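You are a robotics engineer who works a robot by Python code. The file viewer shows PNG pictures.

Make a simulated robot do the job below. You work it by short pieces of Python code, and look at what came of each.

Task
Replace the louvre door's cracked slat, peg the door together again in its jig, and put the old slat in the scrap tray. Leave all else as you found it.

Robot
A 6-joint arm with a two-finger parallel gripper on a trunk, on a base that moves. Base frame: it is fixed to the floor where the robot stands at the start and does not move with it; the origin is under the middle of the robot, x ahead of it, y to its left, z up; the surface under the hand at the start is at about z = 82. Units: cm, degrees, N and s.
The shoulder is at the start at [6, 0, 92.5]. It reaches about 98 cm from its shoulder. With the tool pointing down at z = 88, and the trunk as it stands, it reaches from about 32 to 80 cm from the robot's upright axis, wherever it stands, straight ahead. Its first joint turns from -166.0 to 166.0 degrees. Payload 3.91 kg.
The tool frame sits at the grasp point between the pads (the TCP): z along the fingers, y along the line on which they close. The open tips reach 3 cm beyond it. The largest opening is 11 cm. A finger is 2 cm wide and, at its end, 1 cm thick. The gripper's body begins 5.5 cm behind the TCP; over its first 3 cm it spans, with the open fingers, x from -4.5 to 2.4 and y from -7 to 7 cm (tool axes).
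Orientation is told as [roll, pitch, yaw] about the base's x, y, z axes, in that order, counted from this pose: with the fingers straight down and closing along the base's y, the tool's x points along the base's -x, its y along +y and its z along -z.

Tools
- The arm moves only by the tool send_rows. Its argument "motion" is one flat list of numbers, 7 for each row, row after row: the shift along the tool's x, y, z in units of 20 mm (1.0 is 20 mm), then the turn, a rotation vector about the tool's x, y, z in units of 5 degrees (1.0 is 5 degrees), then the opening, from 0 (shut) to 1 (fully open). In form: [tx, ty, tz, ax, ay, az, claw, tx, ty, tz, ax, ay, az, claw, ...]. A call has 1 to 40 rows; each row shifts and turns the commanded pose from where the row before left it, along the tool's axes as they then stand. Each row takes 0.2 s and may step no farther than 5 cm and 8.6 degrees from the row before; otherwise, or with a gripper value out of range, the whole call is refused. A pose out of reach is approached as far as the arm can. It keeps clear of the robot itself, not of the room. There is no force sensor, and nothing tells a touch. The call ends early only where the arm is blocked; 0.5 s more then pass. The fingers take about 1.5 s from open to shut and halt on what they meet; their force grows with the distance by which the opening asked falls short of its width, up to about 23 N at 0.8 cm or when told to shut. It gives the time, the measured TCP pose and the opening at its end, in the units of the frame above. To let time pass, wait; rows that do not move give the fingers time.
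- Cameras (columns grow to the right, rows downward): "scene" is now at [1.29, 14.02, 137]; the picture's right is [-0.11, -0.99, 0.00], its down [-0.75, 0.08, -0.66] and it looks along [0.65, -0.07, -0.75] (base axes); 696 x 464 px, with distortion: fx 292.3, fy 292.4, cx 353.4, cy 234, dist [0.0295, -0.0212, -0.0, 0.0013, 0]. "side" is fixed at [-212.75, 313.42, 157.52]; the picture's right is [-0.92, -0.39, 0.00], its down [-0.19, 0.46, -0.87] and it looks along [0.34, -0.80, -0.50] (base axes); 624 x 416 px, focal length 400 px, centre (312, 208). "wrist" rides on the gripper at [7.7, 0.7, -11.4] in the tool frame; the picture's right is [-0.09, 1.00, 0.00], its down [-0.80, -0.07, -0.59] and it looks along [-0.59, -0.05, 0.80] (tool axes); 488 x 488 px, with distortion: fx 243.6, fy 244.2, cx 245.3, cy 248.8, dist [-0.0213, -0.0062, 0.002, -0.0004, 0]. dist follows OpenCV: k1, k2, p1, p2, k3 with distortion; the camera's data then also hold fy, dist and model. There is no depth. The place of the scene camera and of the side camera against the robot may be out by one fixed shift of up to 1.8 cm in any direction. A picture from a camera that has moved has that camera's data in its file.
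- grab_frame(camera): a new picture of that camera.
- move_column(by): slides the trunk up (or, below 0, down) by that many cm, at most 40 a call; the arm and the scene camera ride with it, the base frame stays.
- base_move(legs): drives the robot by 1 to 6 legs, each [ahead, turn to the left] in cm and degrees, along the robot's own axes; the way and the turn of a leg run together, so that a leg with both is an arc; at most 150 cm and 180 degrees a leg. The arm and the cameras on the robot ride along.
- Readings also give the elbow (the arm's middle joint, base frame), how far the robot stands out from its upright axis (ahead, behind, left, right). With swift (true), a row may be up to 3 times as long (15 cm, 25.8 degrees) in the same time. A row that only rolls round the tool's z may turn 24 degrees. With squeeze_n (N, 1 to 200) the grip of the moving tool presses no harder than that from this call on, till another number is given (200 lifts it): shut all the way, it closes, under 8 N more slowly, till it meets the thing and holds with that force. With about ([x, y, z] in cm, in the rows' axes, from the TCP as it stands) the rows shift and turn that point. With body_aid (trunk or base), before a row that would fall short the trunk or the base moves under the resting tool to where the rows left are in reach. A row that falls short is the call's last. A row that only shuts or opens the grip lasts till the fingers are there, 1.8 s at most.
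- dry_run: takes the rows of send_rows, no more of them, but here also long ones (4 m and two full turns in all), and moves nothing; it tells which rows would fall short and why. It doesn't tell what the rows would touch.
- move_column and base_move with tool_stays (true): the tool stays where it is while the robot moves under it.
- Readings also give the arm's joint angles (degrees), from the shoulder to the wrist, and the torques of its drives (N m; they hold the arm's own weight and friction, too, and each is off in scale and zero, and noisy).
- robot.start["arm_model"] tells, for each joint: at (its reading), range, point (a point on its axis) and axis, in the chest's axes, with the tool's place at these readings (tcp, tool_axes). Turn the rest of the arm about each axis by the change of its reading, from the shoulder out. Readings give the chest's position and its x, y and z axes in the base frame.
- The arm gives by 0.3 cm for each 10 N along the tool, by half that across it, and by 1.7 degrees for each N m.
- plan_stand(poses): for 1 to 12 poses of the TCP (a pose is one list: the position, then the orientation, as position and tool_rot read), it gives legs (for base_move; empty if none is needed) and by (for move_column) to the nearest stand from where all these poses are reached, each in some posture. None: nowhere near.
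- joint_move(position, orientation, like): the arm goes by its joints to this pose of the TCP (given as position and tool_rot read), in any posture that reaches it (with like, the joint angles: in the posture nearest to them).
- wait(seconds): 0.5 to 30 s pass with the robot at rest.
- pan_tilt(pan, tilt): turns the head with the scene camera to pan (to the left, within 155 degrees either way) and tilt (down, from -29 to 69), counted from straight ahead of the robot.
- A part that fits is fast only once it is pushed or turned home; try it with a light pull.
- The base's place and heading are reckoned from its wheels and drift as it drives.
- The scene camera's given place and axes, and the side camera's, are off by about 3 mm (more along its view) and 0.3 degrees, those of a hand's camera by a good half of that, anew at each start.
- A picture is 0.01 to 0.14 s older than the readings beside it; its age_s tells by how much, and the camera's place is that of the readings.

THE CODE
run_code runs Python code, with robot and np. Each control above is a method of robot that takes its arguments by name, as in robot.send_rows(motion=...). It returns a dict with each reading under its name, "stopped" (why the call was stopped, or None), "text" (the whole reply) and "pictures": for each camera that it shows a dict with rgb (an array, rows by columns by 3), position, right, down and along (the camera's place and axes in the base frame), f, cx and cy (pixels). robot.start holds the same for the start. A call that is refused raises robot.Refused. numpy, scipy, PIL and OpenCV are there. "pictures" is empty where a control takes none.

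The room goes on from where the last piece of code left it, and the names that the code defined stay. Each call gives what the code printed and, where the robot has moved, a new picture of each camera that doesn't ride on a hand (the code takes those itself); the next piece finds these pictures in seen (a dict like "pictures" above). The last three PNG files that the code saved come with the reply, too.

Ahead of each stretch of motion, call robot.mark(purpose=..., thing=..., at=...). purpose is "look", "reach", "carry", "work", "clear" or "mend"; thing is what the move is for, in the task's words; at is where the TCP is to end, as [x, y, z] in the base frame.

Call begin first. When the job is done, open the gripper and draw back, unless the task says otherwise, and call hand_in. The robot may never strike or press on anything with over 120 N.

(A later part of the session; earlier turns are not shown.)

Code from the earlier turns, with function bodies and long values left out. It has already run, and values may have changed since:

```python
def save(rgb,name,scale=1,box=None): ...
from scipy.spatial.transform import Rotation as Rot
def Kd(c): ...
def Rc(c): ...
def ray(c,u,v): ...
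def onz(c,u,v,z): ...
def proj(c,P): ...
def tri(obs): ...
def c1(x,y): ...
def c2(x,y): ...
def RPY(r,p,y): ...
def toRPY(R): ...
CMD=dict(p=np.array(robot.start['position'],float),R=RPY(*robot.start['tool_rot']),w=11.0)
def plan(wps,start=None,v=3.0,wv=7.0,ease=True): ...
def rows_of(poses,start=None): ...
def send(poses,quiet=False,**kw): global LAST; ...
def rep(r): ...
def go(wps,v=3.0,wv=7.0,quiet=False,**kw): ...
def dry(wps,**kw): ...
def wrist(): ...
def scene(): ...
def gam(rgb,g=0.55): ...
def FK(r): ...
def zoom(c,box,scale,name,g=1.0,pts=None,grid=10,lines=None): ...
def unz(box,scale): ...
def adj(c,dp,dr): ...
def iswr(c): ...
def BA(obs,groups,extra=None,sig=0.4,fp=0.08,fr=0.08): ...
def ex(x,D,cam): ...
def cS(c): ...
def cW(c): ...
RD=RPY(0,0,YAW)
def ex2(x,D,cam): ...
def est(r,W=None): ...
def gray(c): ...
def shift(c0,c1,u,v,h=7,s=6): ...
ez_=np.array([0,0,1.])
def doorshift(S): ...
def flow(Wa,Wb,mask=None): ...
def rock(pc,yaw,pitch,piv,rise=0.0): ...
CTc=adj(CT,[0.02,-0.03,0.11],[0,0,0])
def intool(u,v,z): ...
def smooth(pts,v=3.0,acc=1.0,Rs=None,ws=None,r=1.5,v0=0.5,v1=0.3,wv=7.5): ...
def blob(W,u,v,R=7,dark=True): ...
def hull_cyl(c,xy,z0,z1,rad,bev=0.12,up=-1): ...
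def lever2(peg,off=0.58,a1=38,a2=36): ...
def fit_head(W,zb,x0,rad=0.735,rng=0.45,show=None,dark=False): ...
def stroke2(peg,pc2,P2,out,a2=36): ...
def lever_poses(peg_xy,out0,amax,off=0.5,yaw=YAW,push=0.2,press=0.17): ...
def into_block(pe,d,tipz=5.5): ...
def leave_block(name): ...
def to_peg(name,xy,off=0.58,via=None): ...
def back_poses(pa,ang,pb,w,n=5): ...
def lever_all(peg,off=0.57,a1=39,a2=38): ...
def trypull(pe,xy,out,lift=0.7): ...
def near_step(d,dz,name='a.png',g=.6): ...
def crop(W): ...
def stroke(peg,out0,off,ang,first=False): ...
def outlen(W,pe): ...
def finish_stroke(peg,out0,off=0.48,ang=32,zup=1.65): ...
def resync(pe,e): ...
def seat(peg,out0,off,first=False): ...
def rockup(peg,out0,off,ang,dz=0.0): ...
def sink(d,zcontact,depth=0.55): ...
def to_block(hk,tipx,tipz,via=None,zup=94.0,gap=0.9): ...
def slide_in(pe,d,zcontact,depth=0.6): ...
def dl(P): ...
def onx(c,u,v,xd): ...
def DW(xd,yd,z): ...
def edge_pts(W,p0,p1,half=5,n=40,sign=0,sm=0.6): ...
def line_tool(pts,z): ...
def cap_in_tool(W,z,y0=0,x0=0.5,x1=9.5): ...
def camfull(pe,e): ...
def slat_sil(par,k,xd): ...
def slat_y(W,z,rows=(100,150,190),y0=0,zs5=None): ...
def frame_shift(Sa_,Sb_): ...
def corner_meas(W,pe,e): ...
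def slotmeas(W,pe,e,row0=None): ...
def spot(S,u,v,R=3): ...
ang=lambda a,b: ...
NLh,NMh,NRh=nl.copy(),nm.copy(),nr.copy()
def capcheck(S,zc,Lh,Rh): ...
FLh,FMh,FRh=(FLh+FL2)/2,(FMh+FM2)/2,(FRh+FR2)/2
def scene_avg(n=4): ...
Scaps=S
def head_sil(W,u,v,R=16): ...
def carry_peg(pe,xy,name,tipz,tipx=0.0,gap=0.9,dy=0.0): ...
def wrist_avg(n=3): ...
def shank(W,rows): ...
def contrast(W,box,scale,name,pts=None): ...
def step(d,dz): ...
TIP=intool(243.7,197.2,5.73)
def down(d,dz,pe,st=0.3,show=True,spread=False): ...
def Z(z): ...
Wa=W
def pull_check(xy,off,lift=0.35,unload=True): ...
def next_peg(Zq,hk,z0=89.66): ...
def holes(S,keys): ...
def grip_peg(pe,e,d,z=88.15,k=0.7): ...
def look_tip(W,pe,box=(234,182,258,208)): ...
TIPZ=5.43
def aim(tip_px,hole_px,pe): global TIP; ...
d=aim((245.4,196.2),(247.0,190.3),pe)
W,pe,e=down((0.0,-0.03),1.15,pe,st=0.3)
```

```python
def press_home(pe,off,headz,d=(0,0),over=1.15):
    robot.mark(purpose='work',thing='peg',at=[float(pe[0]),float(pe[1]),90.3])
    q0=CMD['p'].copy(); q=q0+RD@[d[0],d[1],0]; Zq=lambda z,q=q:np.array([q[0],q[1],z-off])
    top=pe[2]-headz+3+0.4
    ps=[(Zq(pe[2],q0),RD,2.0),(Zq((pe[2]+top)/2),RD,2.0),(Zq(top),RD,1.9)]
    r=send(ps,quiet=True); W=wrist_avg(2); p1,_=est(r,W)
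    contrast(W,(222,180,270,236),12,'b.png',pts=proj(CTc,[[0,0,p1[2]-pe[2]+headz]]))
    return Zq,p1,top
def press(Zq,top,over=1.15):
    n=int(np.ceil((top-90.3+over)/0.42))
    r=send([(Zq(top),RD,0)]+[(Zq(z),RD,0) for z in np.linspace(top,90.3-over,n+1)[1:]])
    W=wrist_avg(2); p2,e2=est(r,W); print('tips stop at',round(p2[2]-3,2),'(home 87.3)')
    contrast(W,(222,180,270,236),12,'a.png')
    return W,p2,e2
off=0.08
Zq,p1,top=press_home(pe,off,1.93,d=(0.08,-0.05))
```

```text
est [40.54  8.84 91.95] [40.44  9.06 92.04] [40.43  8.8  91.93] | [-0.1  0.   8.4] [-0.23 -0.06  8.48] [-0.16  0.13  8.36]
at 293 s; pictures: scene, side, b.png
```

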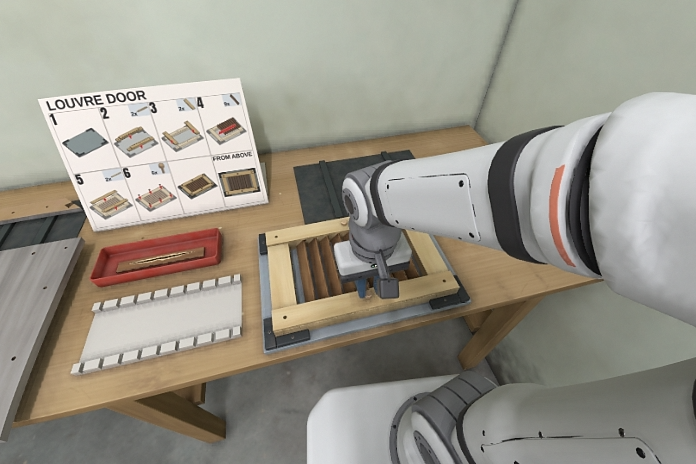

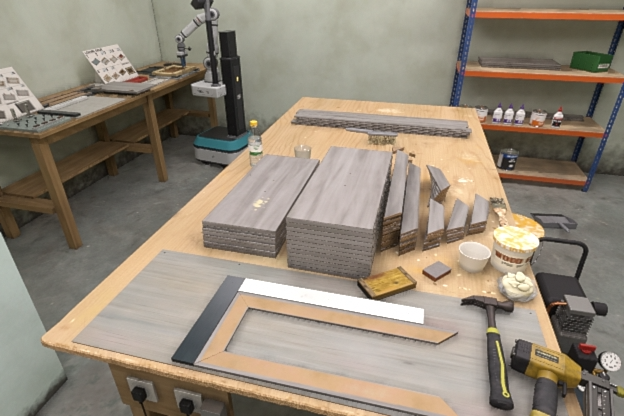

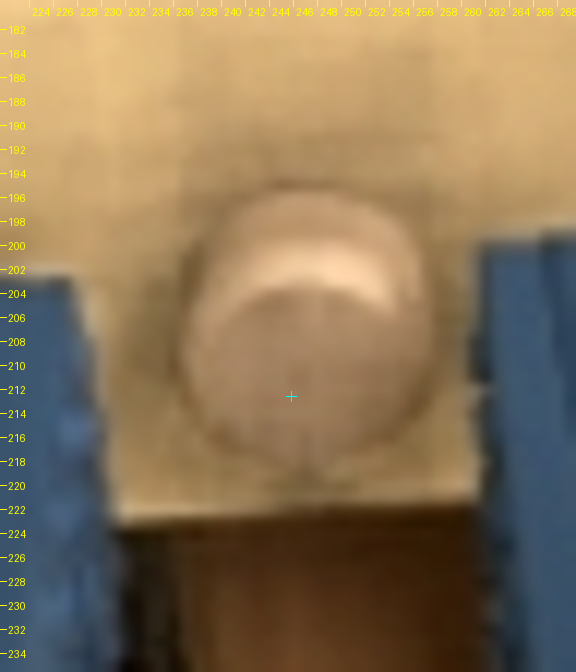

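```python
W,pe,e=press(Zq,top)
```

```text
t 295.2 pos [40.35, 8.86, 90.37] err [-0.17 -0.14  1.3 ] rot [-0.2, -0.2, 8.4] cmd [0.  0.  8.4] w 0.03 tq [0.34, 3.81, -0.27, 1.65, -0.34, -1.12, 0.09]
  est [40.35  8.86 90.37] [40.51  8.84 90.38] [40.37  8.8  90.44] | [-0.2 -0.2  8.4] [-0.17  0.06  8.53] [-0.01  0.02  8.33]
tips stop at 87.39 (home 87.3)
at 295 s; pictures: scene, side, a.png
```

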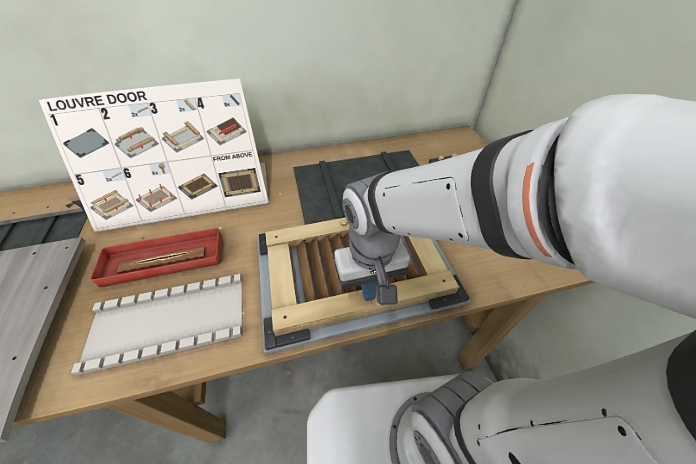

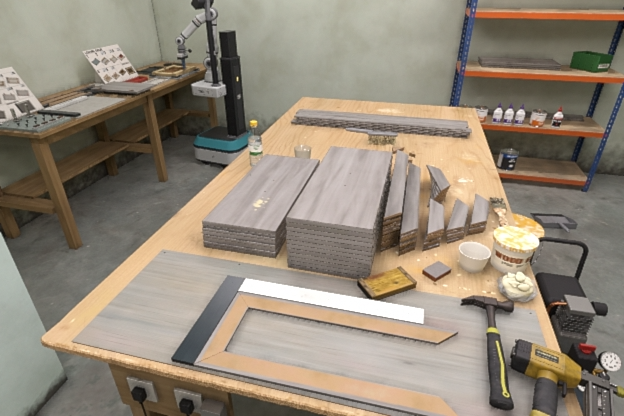

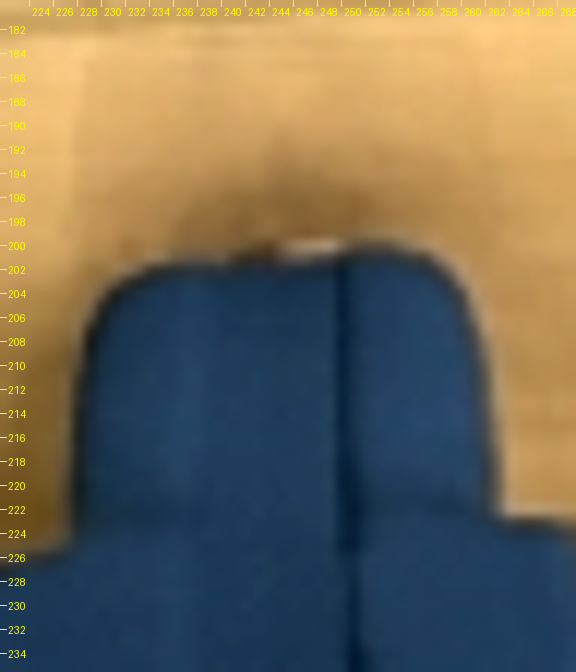

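```python
def capdist(W,pe,e,A,B):
    cw=camfull(pe,e); uv=[blob(W,*proj(cw,[*P[:2],86.5])[0],R=8) for P in (A,B)]
    f=lambda z:np.linalg.norm(intool(*uv[0][:2],z)-intool(*uv[1][:2],z))
    return np.array(uv).round(1),f(3.8)
print(capdist(W,pe,e,NLh,NRh))
print(capdist(Wa,np.array([60.3,11.74,90.34]),np.array([-.1,-.2,8.4]),FLh,FRh))
save(gam(W['rgb'],.9),'a.png',2)
```

```text
(array([[478.9, 194. ,   4.1],
       [ 33.5, 225.5,   3.6]]), np.float64(31.381878797193426))
(array([[478.8, 190.9,   3.8],
       [ 33.6, 226.4,   3.6]]), np.float64(31.299416613744334))
at 295 s; pictures: a.png
```

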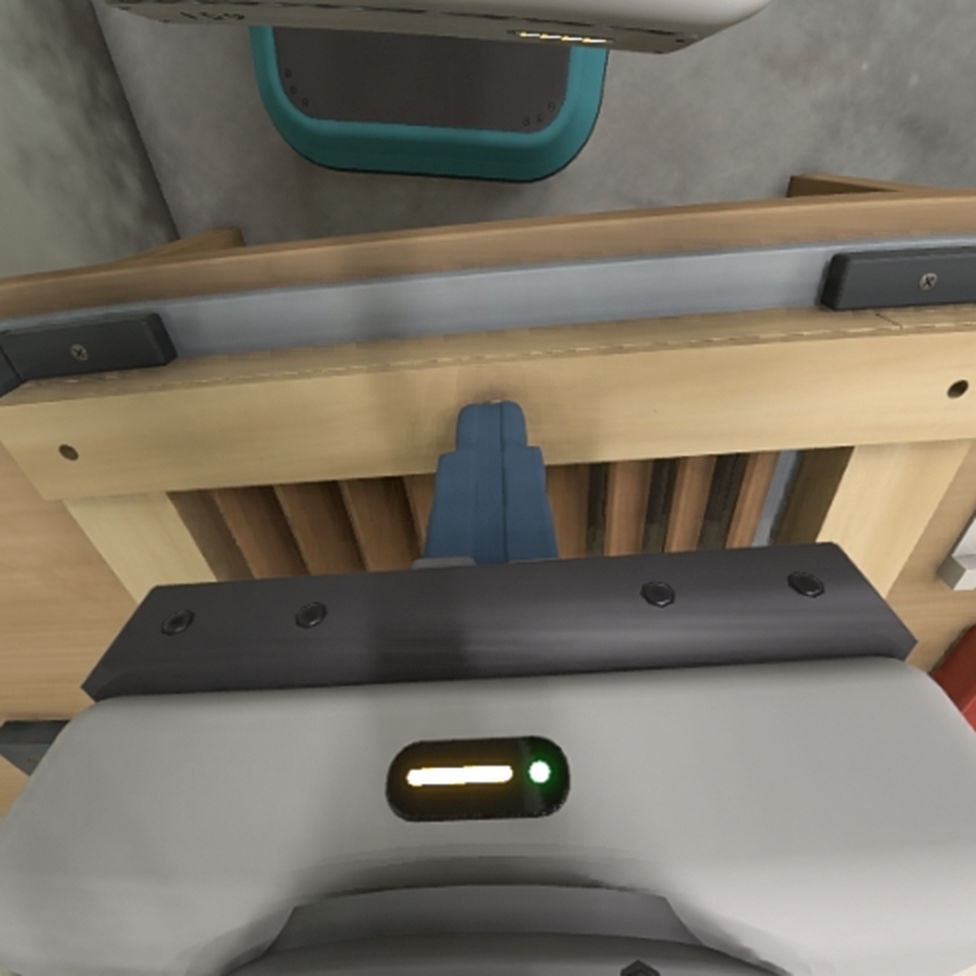

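```python
xy=CMD['p'][:2].copy()
Zq,Sa,Sb=pull_check(xy,off)
for n,P in dict(FL=FLh,NL=NLh,NR=NRh).items(): print(n,shift(Sa,Sb,*proj(cS(Sa),[*P[:2],86.5])[0],h=5,s=3))
```

```text
est [40.46  8.92 89.65] [40.46  8.99 89.64] [40.47  8.73 89.69] | [0.3 0.1 8.4] [0.29 0.06 8.53] [0.29 0.26 8.42]
t 298.4 pos [40.51, 8.8, 89.81] err [-0.01 -0.2  -0.14] rot [0.3, 0.3, 8.4] cmd [0.  0.  8.4] w 1.38 tq [0.22, -4.1, -0.4, -10.76, -0.01, -0.18, 0.06]
  est [40.51  8.8  89.81] [40.48  8.96 89.8 ] [40.5   8.85 89.77] | [0.3 0.3 8.4] [0.23 0.35 8.53] [0.33 0.42 8.37]
hand rose 0.13 torque change [ 0.  -0.6 -0.  -2.5  0.  -0.   0. ]
head in hand (array([0., 0.]), 1.0)  cap vs hand [array([0.5, 0. ]), array([0., 0.])]
FL (array([0., 0.]), 0.99)
NL (array([-0.12, -0.5 ]), 0.98)
NR (array([ 0.12, -0.38]), 0.99)
at 298 s; pictures: scene, side, a.png
```

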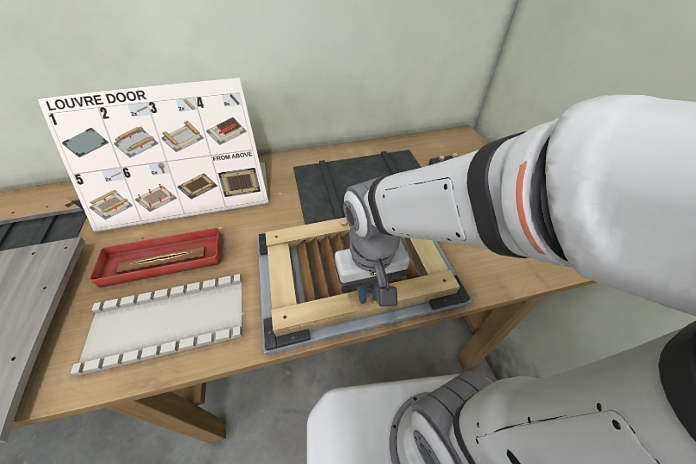

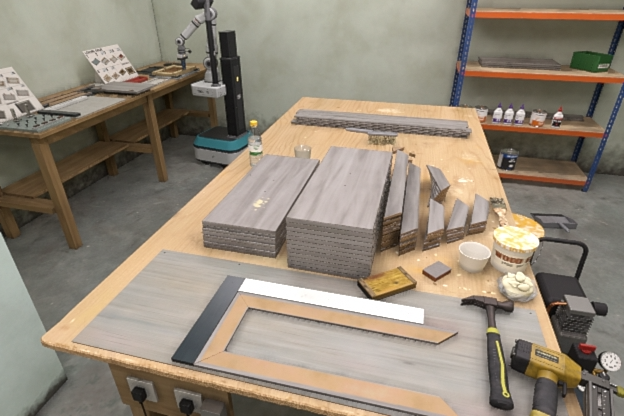

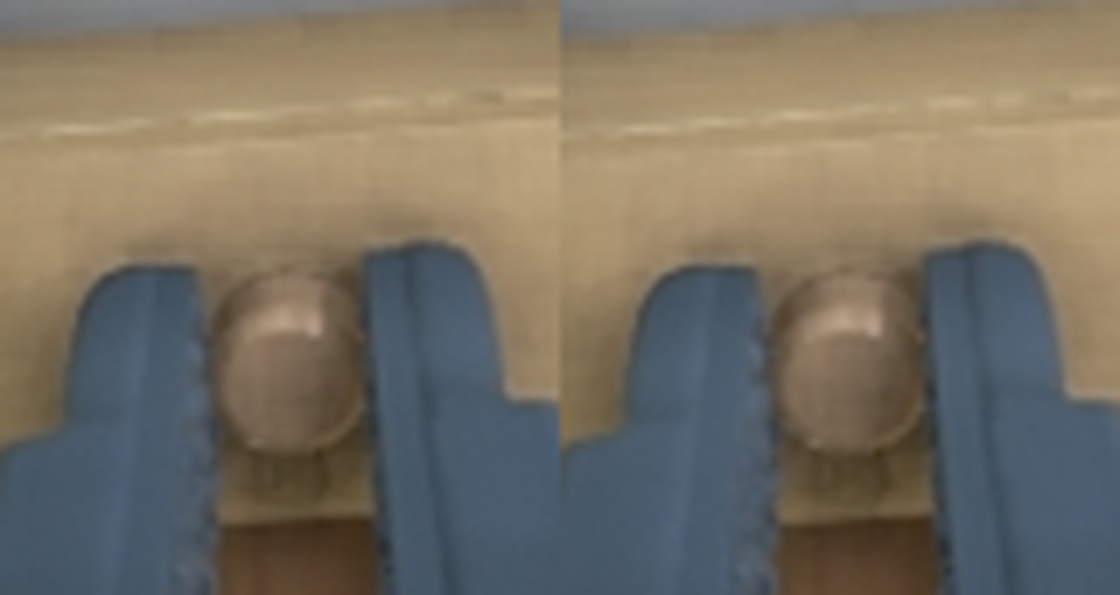

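```python
W,pe,e,hx=next_peg(Zq,'h3')
S=scene_avg(); holes(S,['FL','FR','NL','NR'])
zoom(S,(255,195,475,345),6,'c.png',g=.9,grid=20)
```

```text
est [40.61  8.88 89.59] [40.48  8.92 89.59] | [ 0.  -0.3  8.4] [ 0.14 -0.28  8.43]
t 302.8 pos [78.63, -20.21, 89.99] err [-0.03 -0.02 -0.11] rot [0.0, 0.2, 8.4] cmd [0.  0.  8.4] w 2.28 tq [0.46, -18.95, -0.23, -9.31, -0.07, -0.08, 0.01]
  est [ 78.63 -20.21  89.99] [ 78.6  -20.18  90.01] [ 78.67 -20.32  89.84] | [0.  0.2 8.4] [-0.12  0.17  8.47] [0.03 0.31 8.47]
head [244.61 204.52] (np.float64(20.5), np.float64(23.5)) [ 0.18 -0.07  4.19] [ 78.45 -20.34  85.75]
cap hole minus frame hole {'FL': array([-0.04,  0.03]), 'FR': array([0.12, 0.06]), 'NL': array([ 0.12, -0.04]), 'NR': array([ 0.04, -0.01])}
at 303 s; pictures: scene, side, a.png, c.png
```

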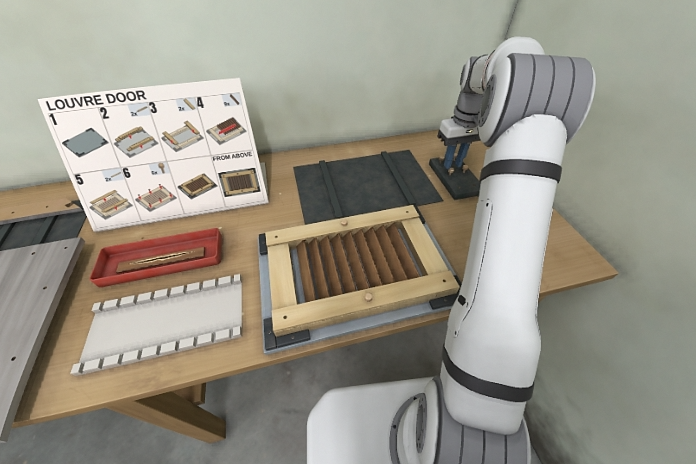

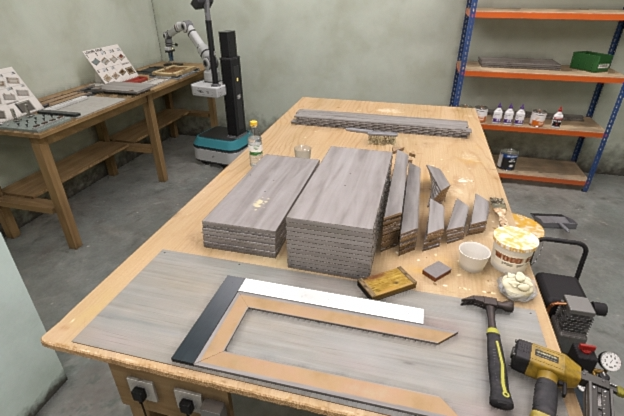

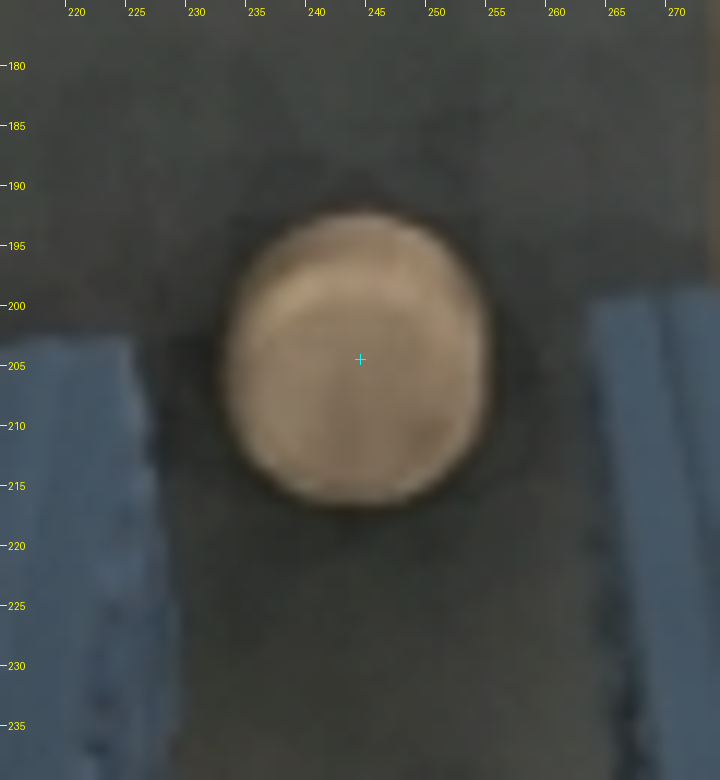

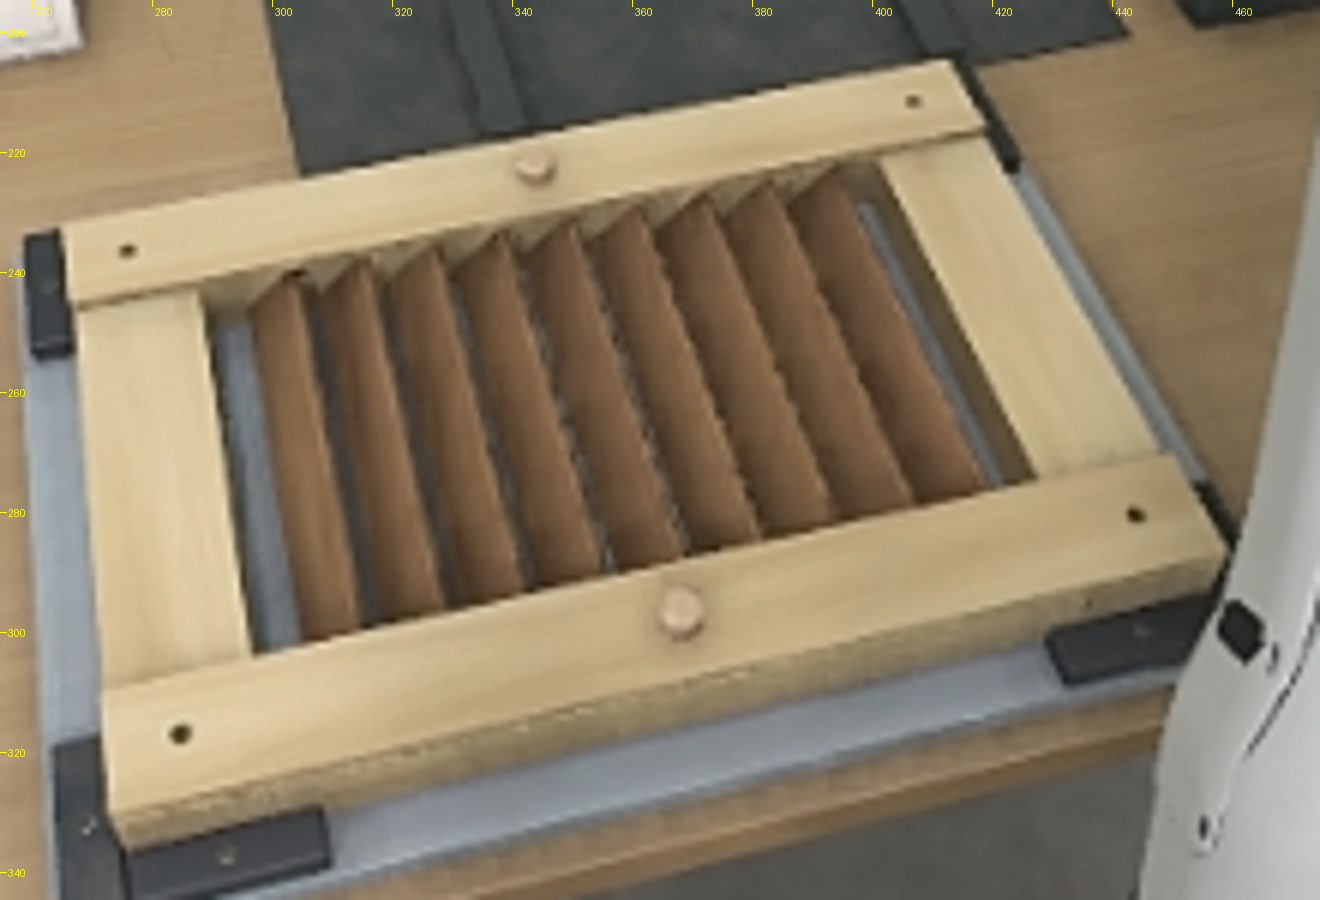

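```python
Snow=S
def pair(Sa,Sb,box,scale,name,g=.8):
    a=gam(Sa['rgb'][box[1]:box[3],box[0]:box[2]],g); b=gam(Sb['rgb'][box[1]:box[3],box[0]:box[2]],g)
    d=np.clip(128+3*(b.astype(float)-a.astype(float)),0,255)
    save(np.vstack([a,b,d]),name,scale)
pair(Scaps,Snow,(262,300,332,345),8,'a.png'); pair(Scaps,Snow,(400,262,470,312),8,'b.png')
print(Scaps['position'],Snow['position'])
```

```text
[ 12.79  13.99 137.  ] [ 12.81  13.99 137.  ]
at 303 s; pictures: a.png, b.png
```

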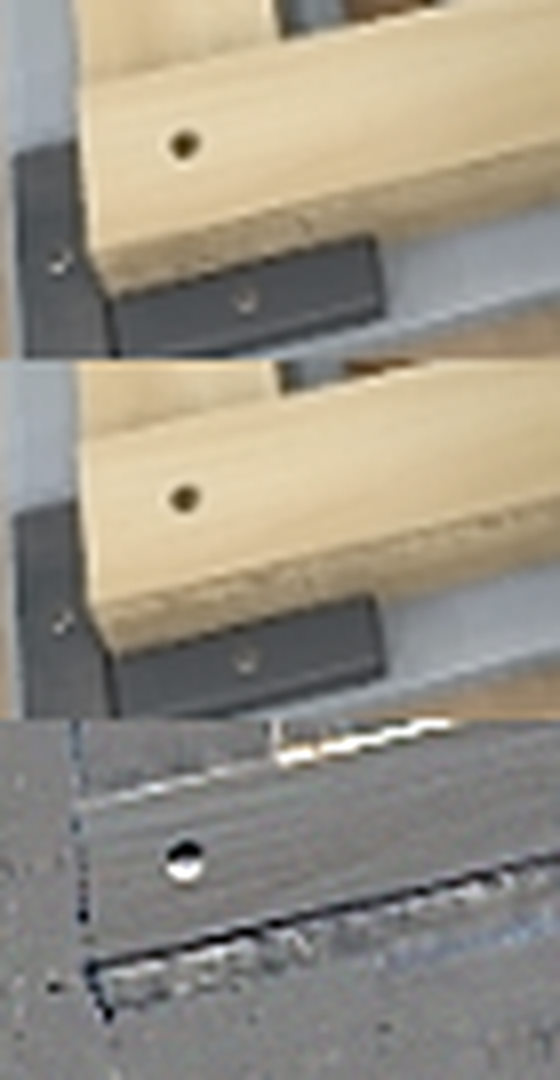

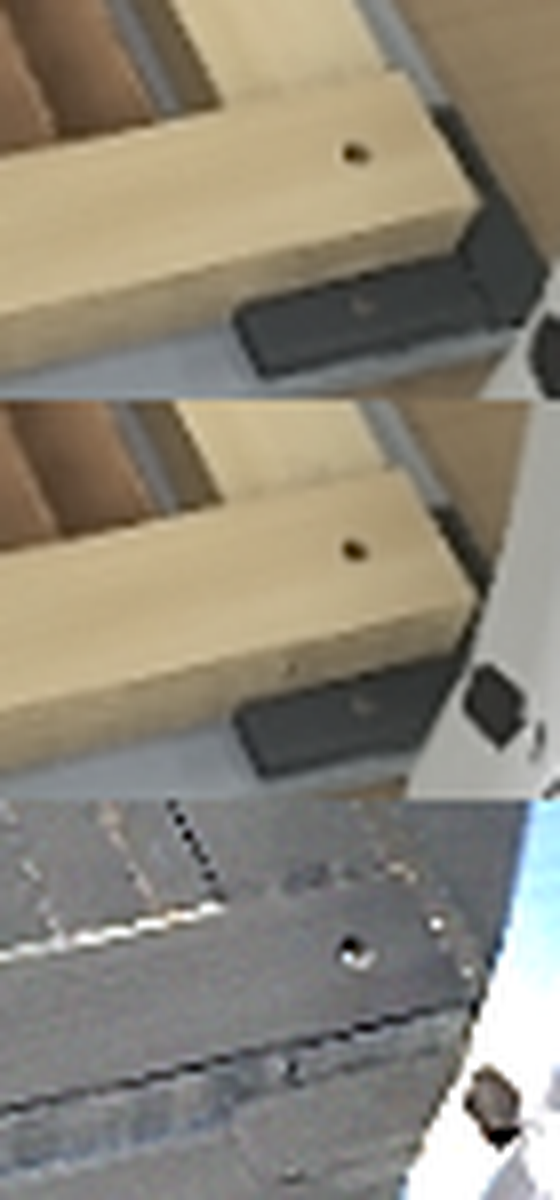

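```python
W,pe,e=grip_peg(pe,e,(0.12,-0.04))
TIPZ=pe[2]-86.15+3.5; print(TIPZ)
```

```text
est [ 78.48 -19.99  88.24] [ 78.44 -20.01  88.27] [ 78.45 -20.22  88.18] | [0.  0.1 8.4] [-0.12  0.17  8.48] [-0.03  0.18  8.38]
head before shutting [243.14 218.68] [ 0.04 -0.17  2.48]
t 304.6 pos [78.46, -20.2, 88.21] err [-0.14  0.13 -0.1 ] rot [0.0, 0.2, 8.4] cmd [0.  0.  8.4] w 1.38 tq [0.12, -18.47, -0.22, -9.68, -0.08, -0.06, 0.07]
  est [ 78.46 -20.2   88.21] [ 78.5  -20.15  88.27] [ 78.37 -20.45  88.19] | [0.  0.2 8.4] [-0.16  0.08  8.48] [-0.02  0.35  8.43]
5.573573089307203
at 305 s; pictures: scene, side, a.png, b.png
```

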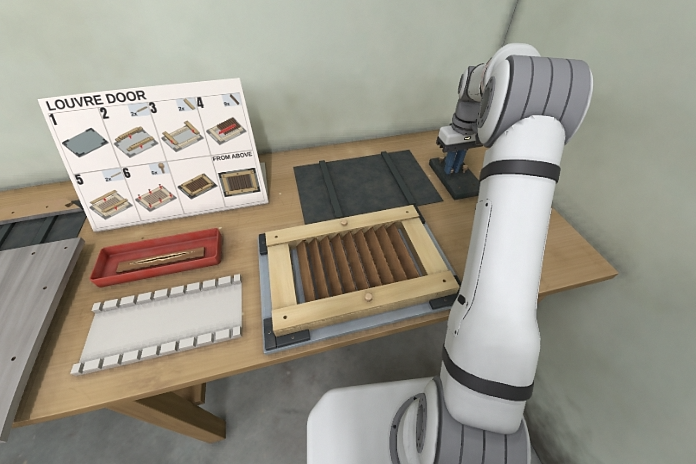

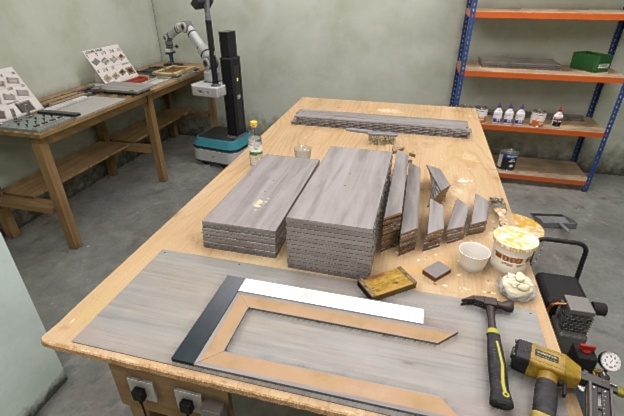

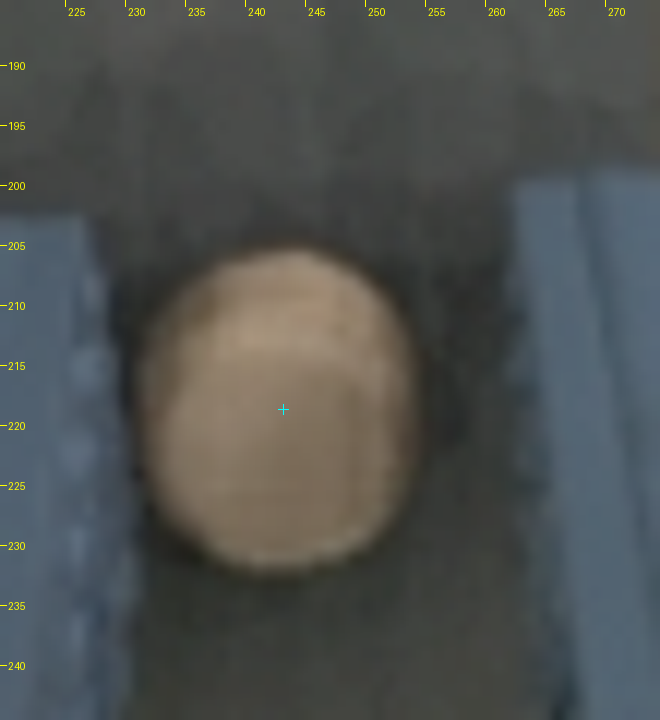

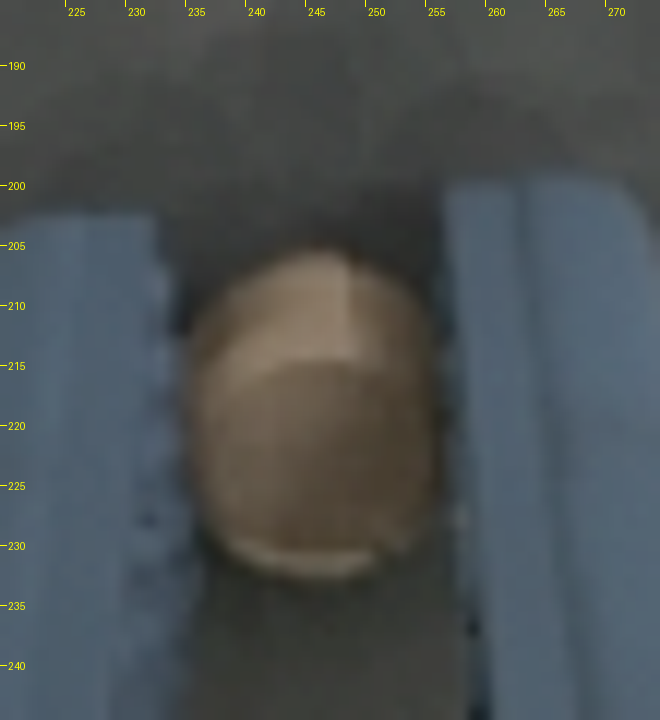

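```python
resync(pe,e)
W,pe,e=carry_peg(pe,(42.72,-6.72),'peg',TIPZ,tipx=-0.15,gap=1.0)
W=wrist_avg(); look_tip(W,pe,(234,184,258,210))
```

```text
t 308.5 pos [42.33, -6.68, 93.44] err [-0.24  0.06  0.37] rot [0.0, 0.2, 8.4] cmd [0.  0.  8.4] w 1.39 tq [0.47, -2.98, -0.28, -8.81, -0.08, -0.09, 0.04]
  est [42.33 -6.68 93.44] [42.4  -6.57 93.45] [42.3  -6.68 93.48] | [0.  0.2 8.4] [-0.11  0.15  8.51] [0.03 0.33 8.41]
gap 1.38
at 308 s; pictures: scene, side, a.png
```

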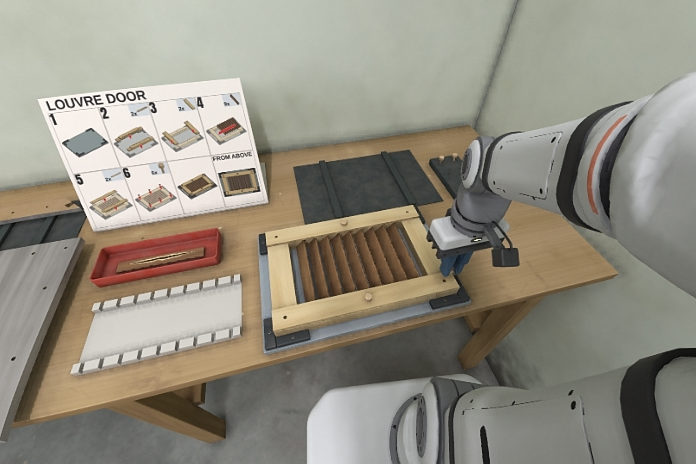

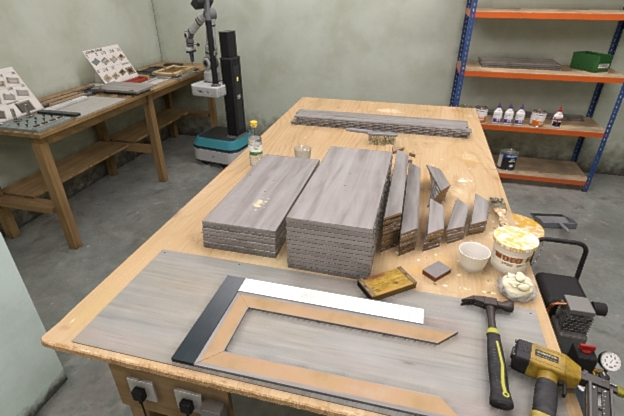

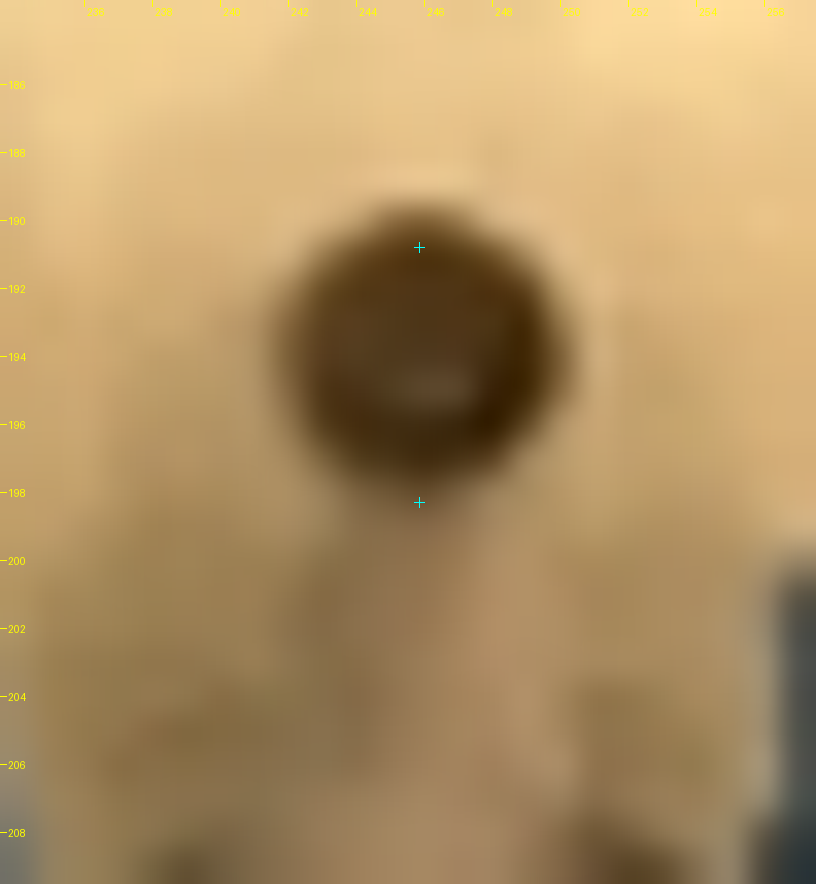

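```python
def aim(tip_px,hole_px,pe,e):
    global TIP
    if tip_px is not None: TIP=intool(*tip_px,TIPZ)
    t=pe+RPY(*e)@TIP; h=onz(camfull(pe,e),*hole_px,86.5); d=(RD.T@(h-t))[:2]; print('tip',TIP,'hole',h,'d',d,'gap',round(t[2]-86.5,2)); return d
def step(d,dz,R1=None):
    R0=CMD['R']; R1=R0 if R1 is None else R1; t0=CMD['p']+R0@TIP; t1=t0+RD@[d[0],d[1],0]
    rv=Rot.from_matrix(R0.T@R1).as_rotvec(); fr=(0.5,1) if np.linalg.norm(rv)<1e-3 else (0.4,0.8,1)
    ps=[]
    for f in fr:
        R=R0@Rot.from_rotvec(rv*f).as_matrix(); ps.append((t1-dz*f*ez_-R@TIP,R,0))
    r=send(ps); W=wrist_avg(); pe,e=est(r,W); t=pe+RPY(*e)@TIP; print('gap',round(t[2]-86.5,2))
    uv=proj(camfull(pe,e),[t[0],t[1],86.5])[0]; print('under the tip',uv)
    contrast(W,(234,184,258,210),34,'a.png',pts=[uv]); return W,pe,e
def down(d,dz,pe,st=0.3,spread=False):
    R=CMD['R']; q0=CMD['p'].copy(); q=q0+RD@[d[0],d[1],0]; n=max(1,int(np.ceil(dz/st)))
    ps=[(q0+(q-q0)*((i+1)/n if spread else 1)-dz*(i+1)/n*ez_,R,0) for i in range(n)]
    r=send(ps); W=wrist_avg(); p2,e2=est(r,W)
    print('sank',round(pe[2]-p2[2],2),'of',dz,' tip depth',round(86.5-(p2+RPY(*e2)@TIP)[2],2))
    contrast(W,(228,184,264,236),16,'a.png')
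    return W,p2,e2
Ry=lambda a:Rot.from_rotvec([0,np.radians(a),0]).as_matrix()
d=aim((246.1,201.4),(245.9,193.8),pe,e)
W,pe,e=step(d*0.65,1.0,RD@Ry(4.5))
```

```text
tip [-0.25 -0.    5.57] hole [42.57 -6.63 86.5 ] d [ 0.01 -0.02] gap 1.38
t 309.4 pos [43.08, -6.74, 92.29] err [ 0.08 -0.05  0.21] rot [-0.1, 4.2, 8.6] cmd [0.  4.5 8.4] w 1.39 tq [-0.02, -3.92, -0.25, -6.72, -0.1, 0.12, 0.09]
  est [43.08 -6.74 92.29] [42.9  -6.69 92.33] [42.98 -6.88 92.25] | [-0.1  4.2  8.6] [-0.05  4.31  8.57] [-0.11  4.34  8.59]
gap 0.21
under the tip [246.12 200.37]
at 309 s; pictures: scene, side, a.png
```

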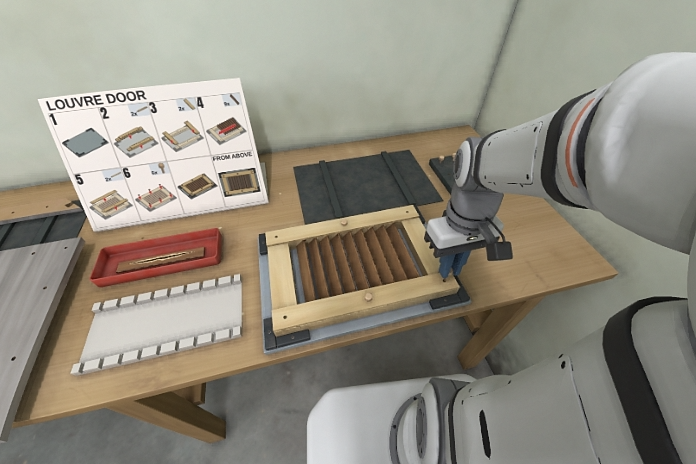

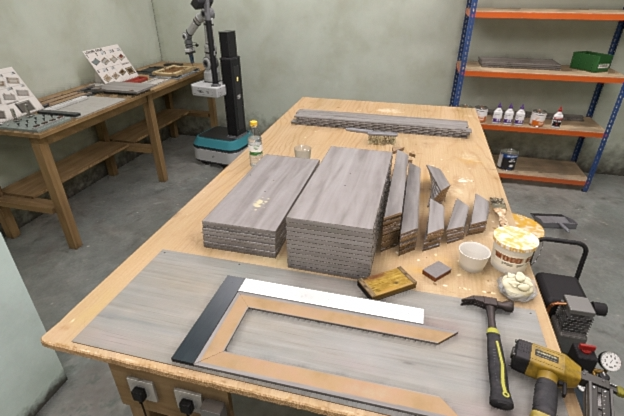

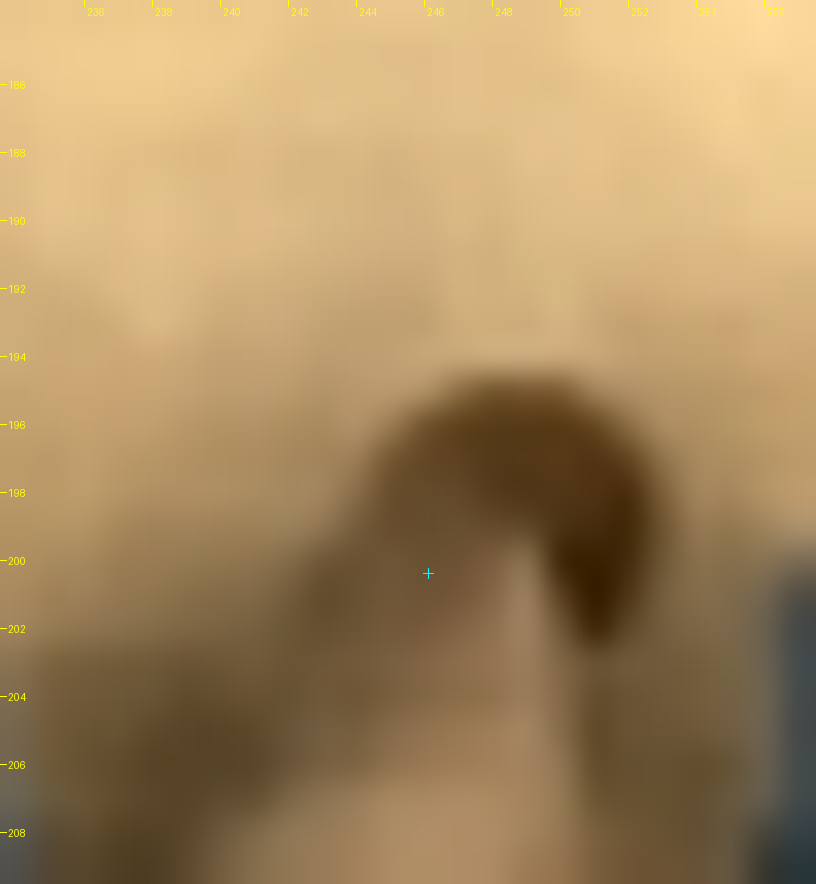

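```python
d=aim(None,(248.5,198.9),pe,e)
q=CMD['p']+RD@[d[0]*.7,d[1]*.7,0]
r=send([(q-0.04*ez_,CMD['R'],0)]); W=wrist_avg(); pe,e=est(r,W); t=pe+RPY(*e)@TIP; print('gap',round(t[2]-86.5,2))
uv=proj(camfull(pe,e),[t[0],t[1],86.5])[0]; print(uv); contrast(W,(234,184,258,210),34,'a.png',pts=[uv])
```

```text
tip [-0.25 -0.    5.57] hole [42.7  -6.63 86.5 ] d [0.1  0.19] gap 0.21
t 309.8 pos [42.99, -6.62, 92.21] err [ 0.08 -0.05  0.17] rot [0.1, 4.7, 8.5] cmd [0.  4.5 8.4] w 1.39 tq [0.27, -3.9, -0.15, -8.3, 0.06, -0.03, 0.02]
  est [42.99 -6.62 92.21] [42.87 -6.47 92.22] [42.92 -6.62 92.09] | [0.1 4.7 8.5] [-0.02  4.71  8.63] [0.1  4.84 8.38]
gap 0.1
[246.11 200.94]
at 310 s; pictures: scene, side, a.png
```

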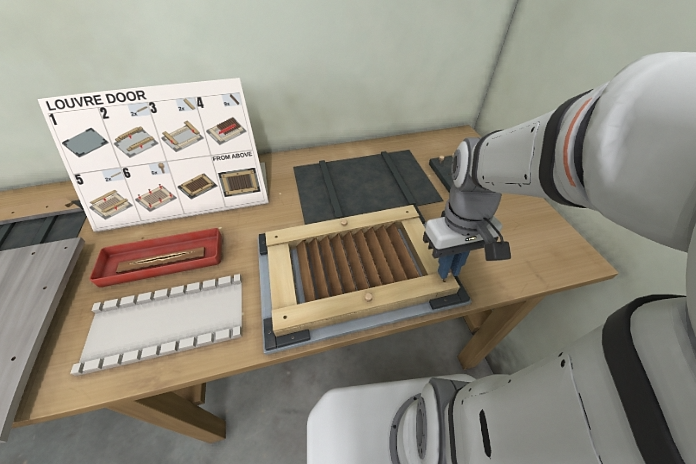

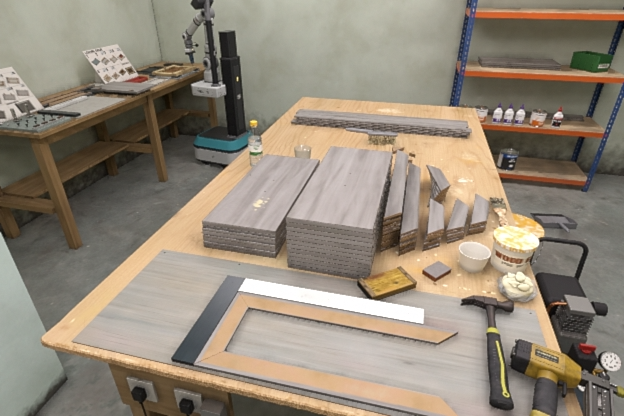

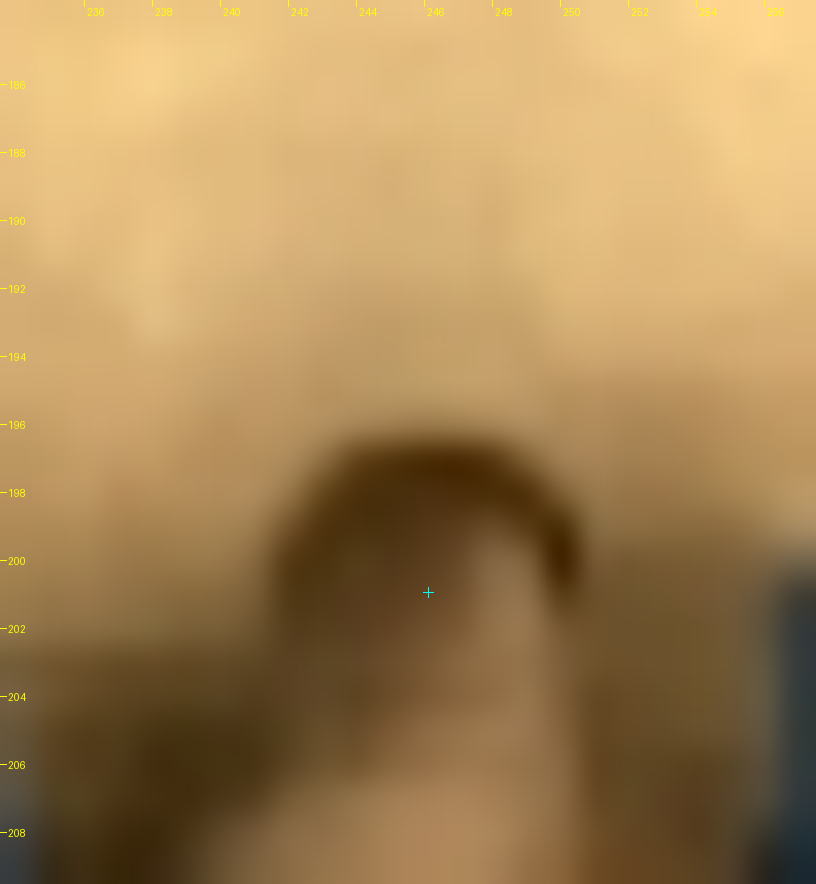

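```python
W,pe,e=down((0.02,0.0),1.1,pe,st=0.28)
```

```text
t 310.9 pos [42.93, -6.59, 91.21] err [ 0.04 -0.02  0.27] rot [0.4, 4.8, 8.4] cmd [0.  4.5 8.4] w 1.39 tq [0.92, -3.94, -0.3, -7.74, -0.48, -0.26, 0.04]
  est [42.93 -6.59 91.21] [42.88 -6.58 91.22] [42.89 -6.71 91.21] | [0.4 4.8 8.4] [0.28 4.83 8.68] [0.34 4.93 8.41]
sank 0.96 of 1.1  tip depth 0.86
at 311 s; pictures: scene, side, a.png
```

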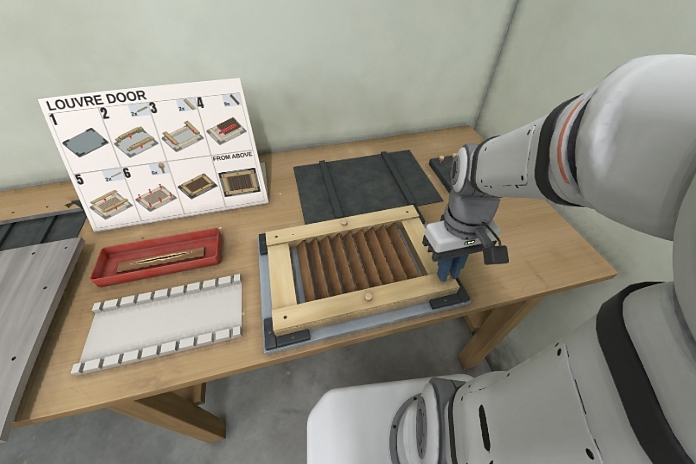

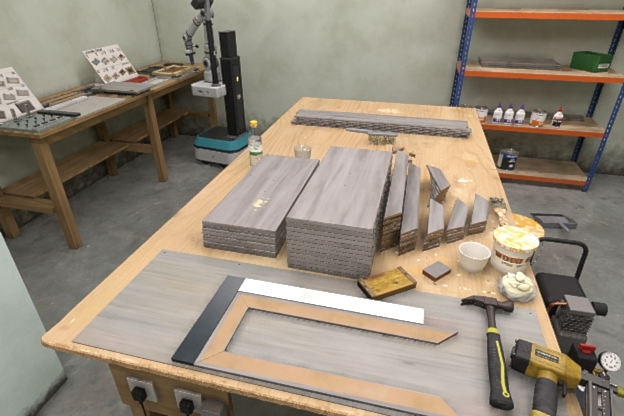

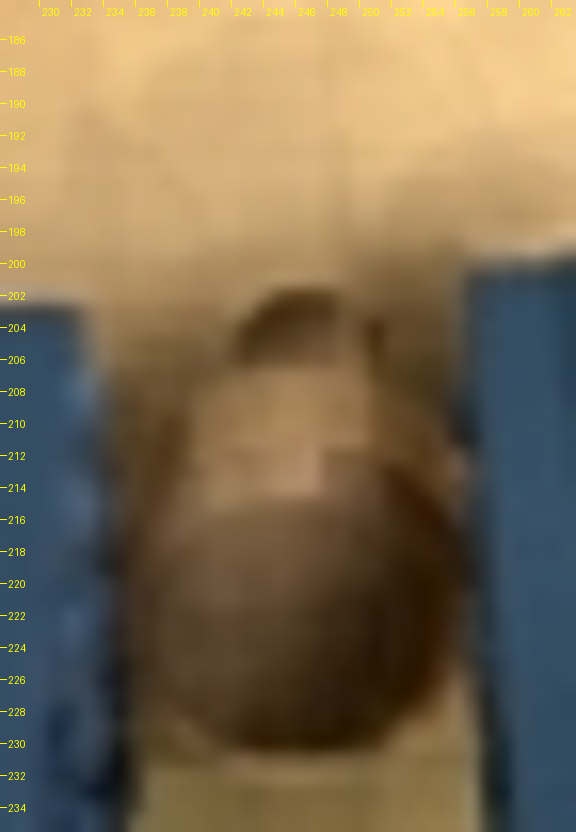

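```python
W,pe,e=down((0.0,0.03),0.8,pe,st=0.28)
```

```text
t 311.8 pos [42.95, -6.71, 90.55] err [ 0.06 -0.17  0.41] rot [0.0, 4.6, 8.5] cmd [0.  4.5 8.4] w 1.39 tq [0.4, -2.73, -0.19, -5.96, -0.01, -0.12, 0.07]
  est [42.95 -6.71 90.55] [42.81 -6.53 90.55] [42.77 -6.65 90.54] | [0.  4.6 8.5] [0.06 4.69 8.63] [0.14 4.72 8.52]
sank 0.67 of 0.8  tip depth 1.53
at 312 s; pictures: scene, side, a.png
```

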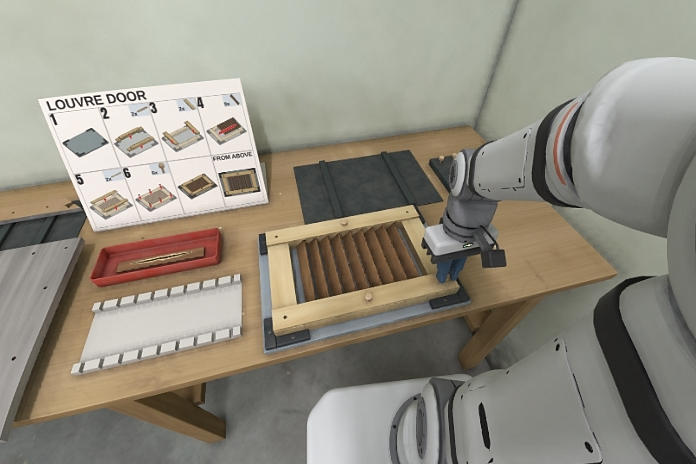

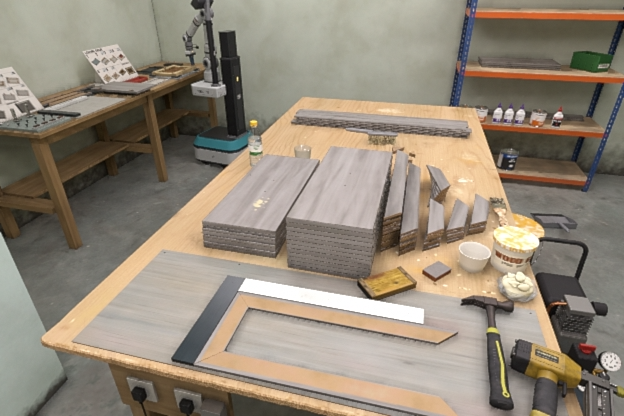

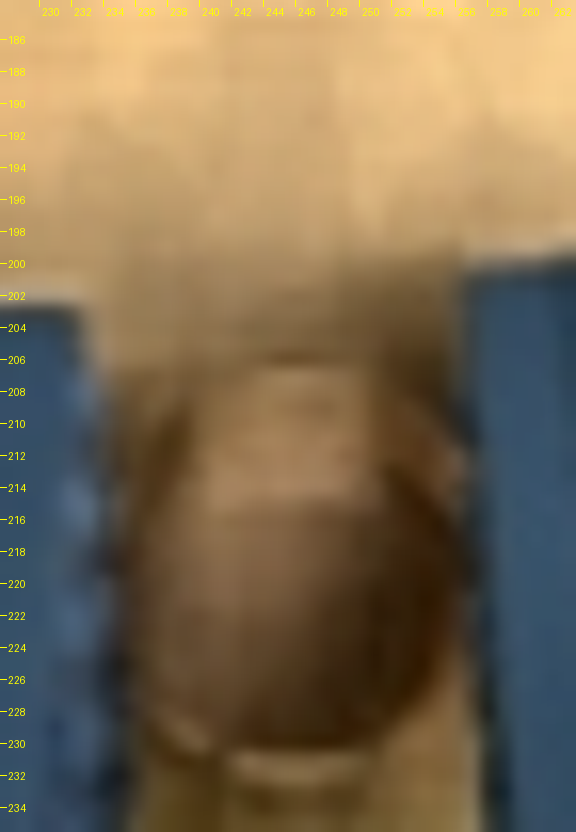

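```python
def press_home(pe,off,headz,d=(0,0)):
    robot.mark(purpose='work',thing='peg',at=[float(pe[0]),float(pe[1]),90.3])
    R0=CMD['R']; q0=CMD['p'].copy(); q=q0+R0@[0,0,headz]-RD@[0,0,headz]+RD@[d[0],d[1],0]; Zq=lambda z,q=q:np.array([q[0],q[1],z-off])
    top=pe[2]-headz+3+0.4; Rm=R0@Rot.from_rotvec(Rot.from_matrix(R0.T@RD).as_rotvec()/2).as_matrix()
    ps=[(Zq(pe[2],q0),R0,2.0),(Zq((pe[2]+top)/2,(q+q0)/2),Rm,2.0),(Zq(top),RD,1.9)]
    r=send(ps,quiet=True); W=wrist_avg(2); p1,_=est(r,W); print('top',top,'at',p1[2])
    contrast(W,(222,180,270,236),12,'b.png',pts=proj(CTc,[[0,0,p1[2]-pe[2]+headz]]))
    return Zq,p1,top
off=0.17
Zq,p1,top=press_home(pe,off,2.07,d=(0.03,0.0))
```

```text
est [42.76 -6.64 91.78] [42.73 -6.6  91.77] [42.81 -6.82 91.78] | [0.  0.1 8.5] [0.08 0.18 8.5 ] [0.05 0.27 8.48]
top 91.87771251723659 at 91.77839956736716
at 313 s; pictures: scene, side, b.png
```

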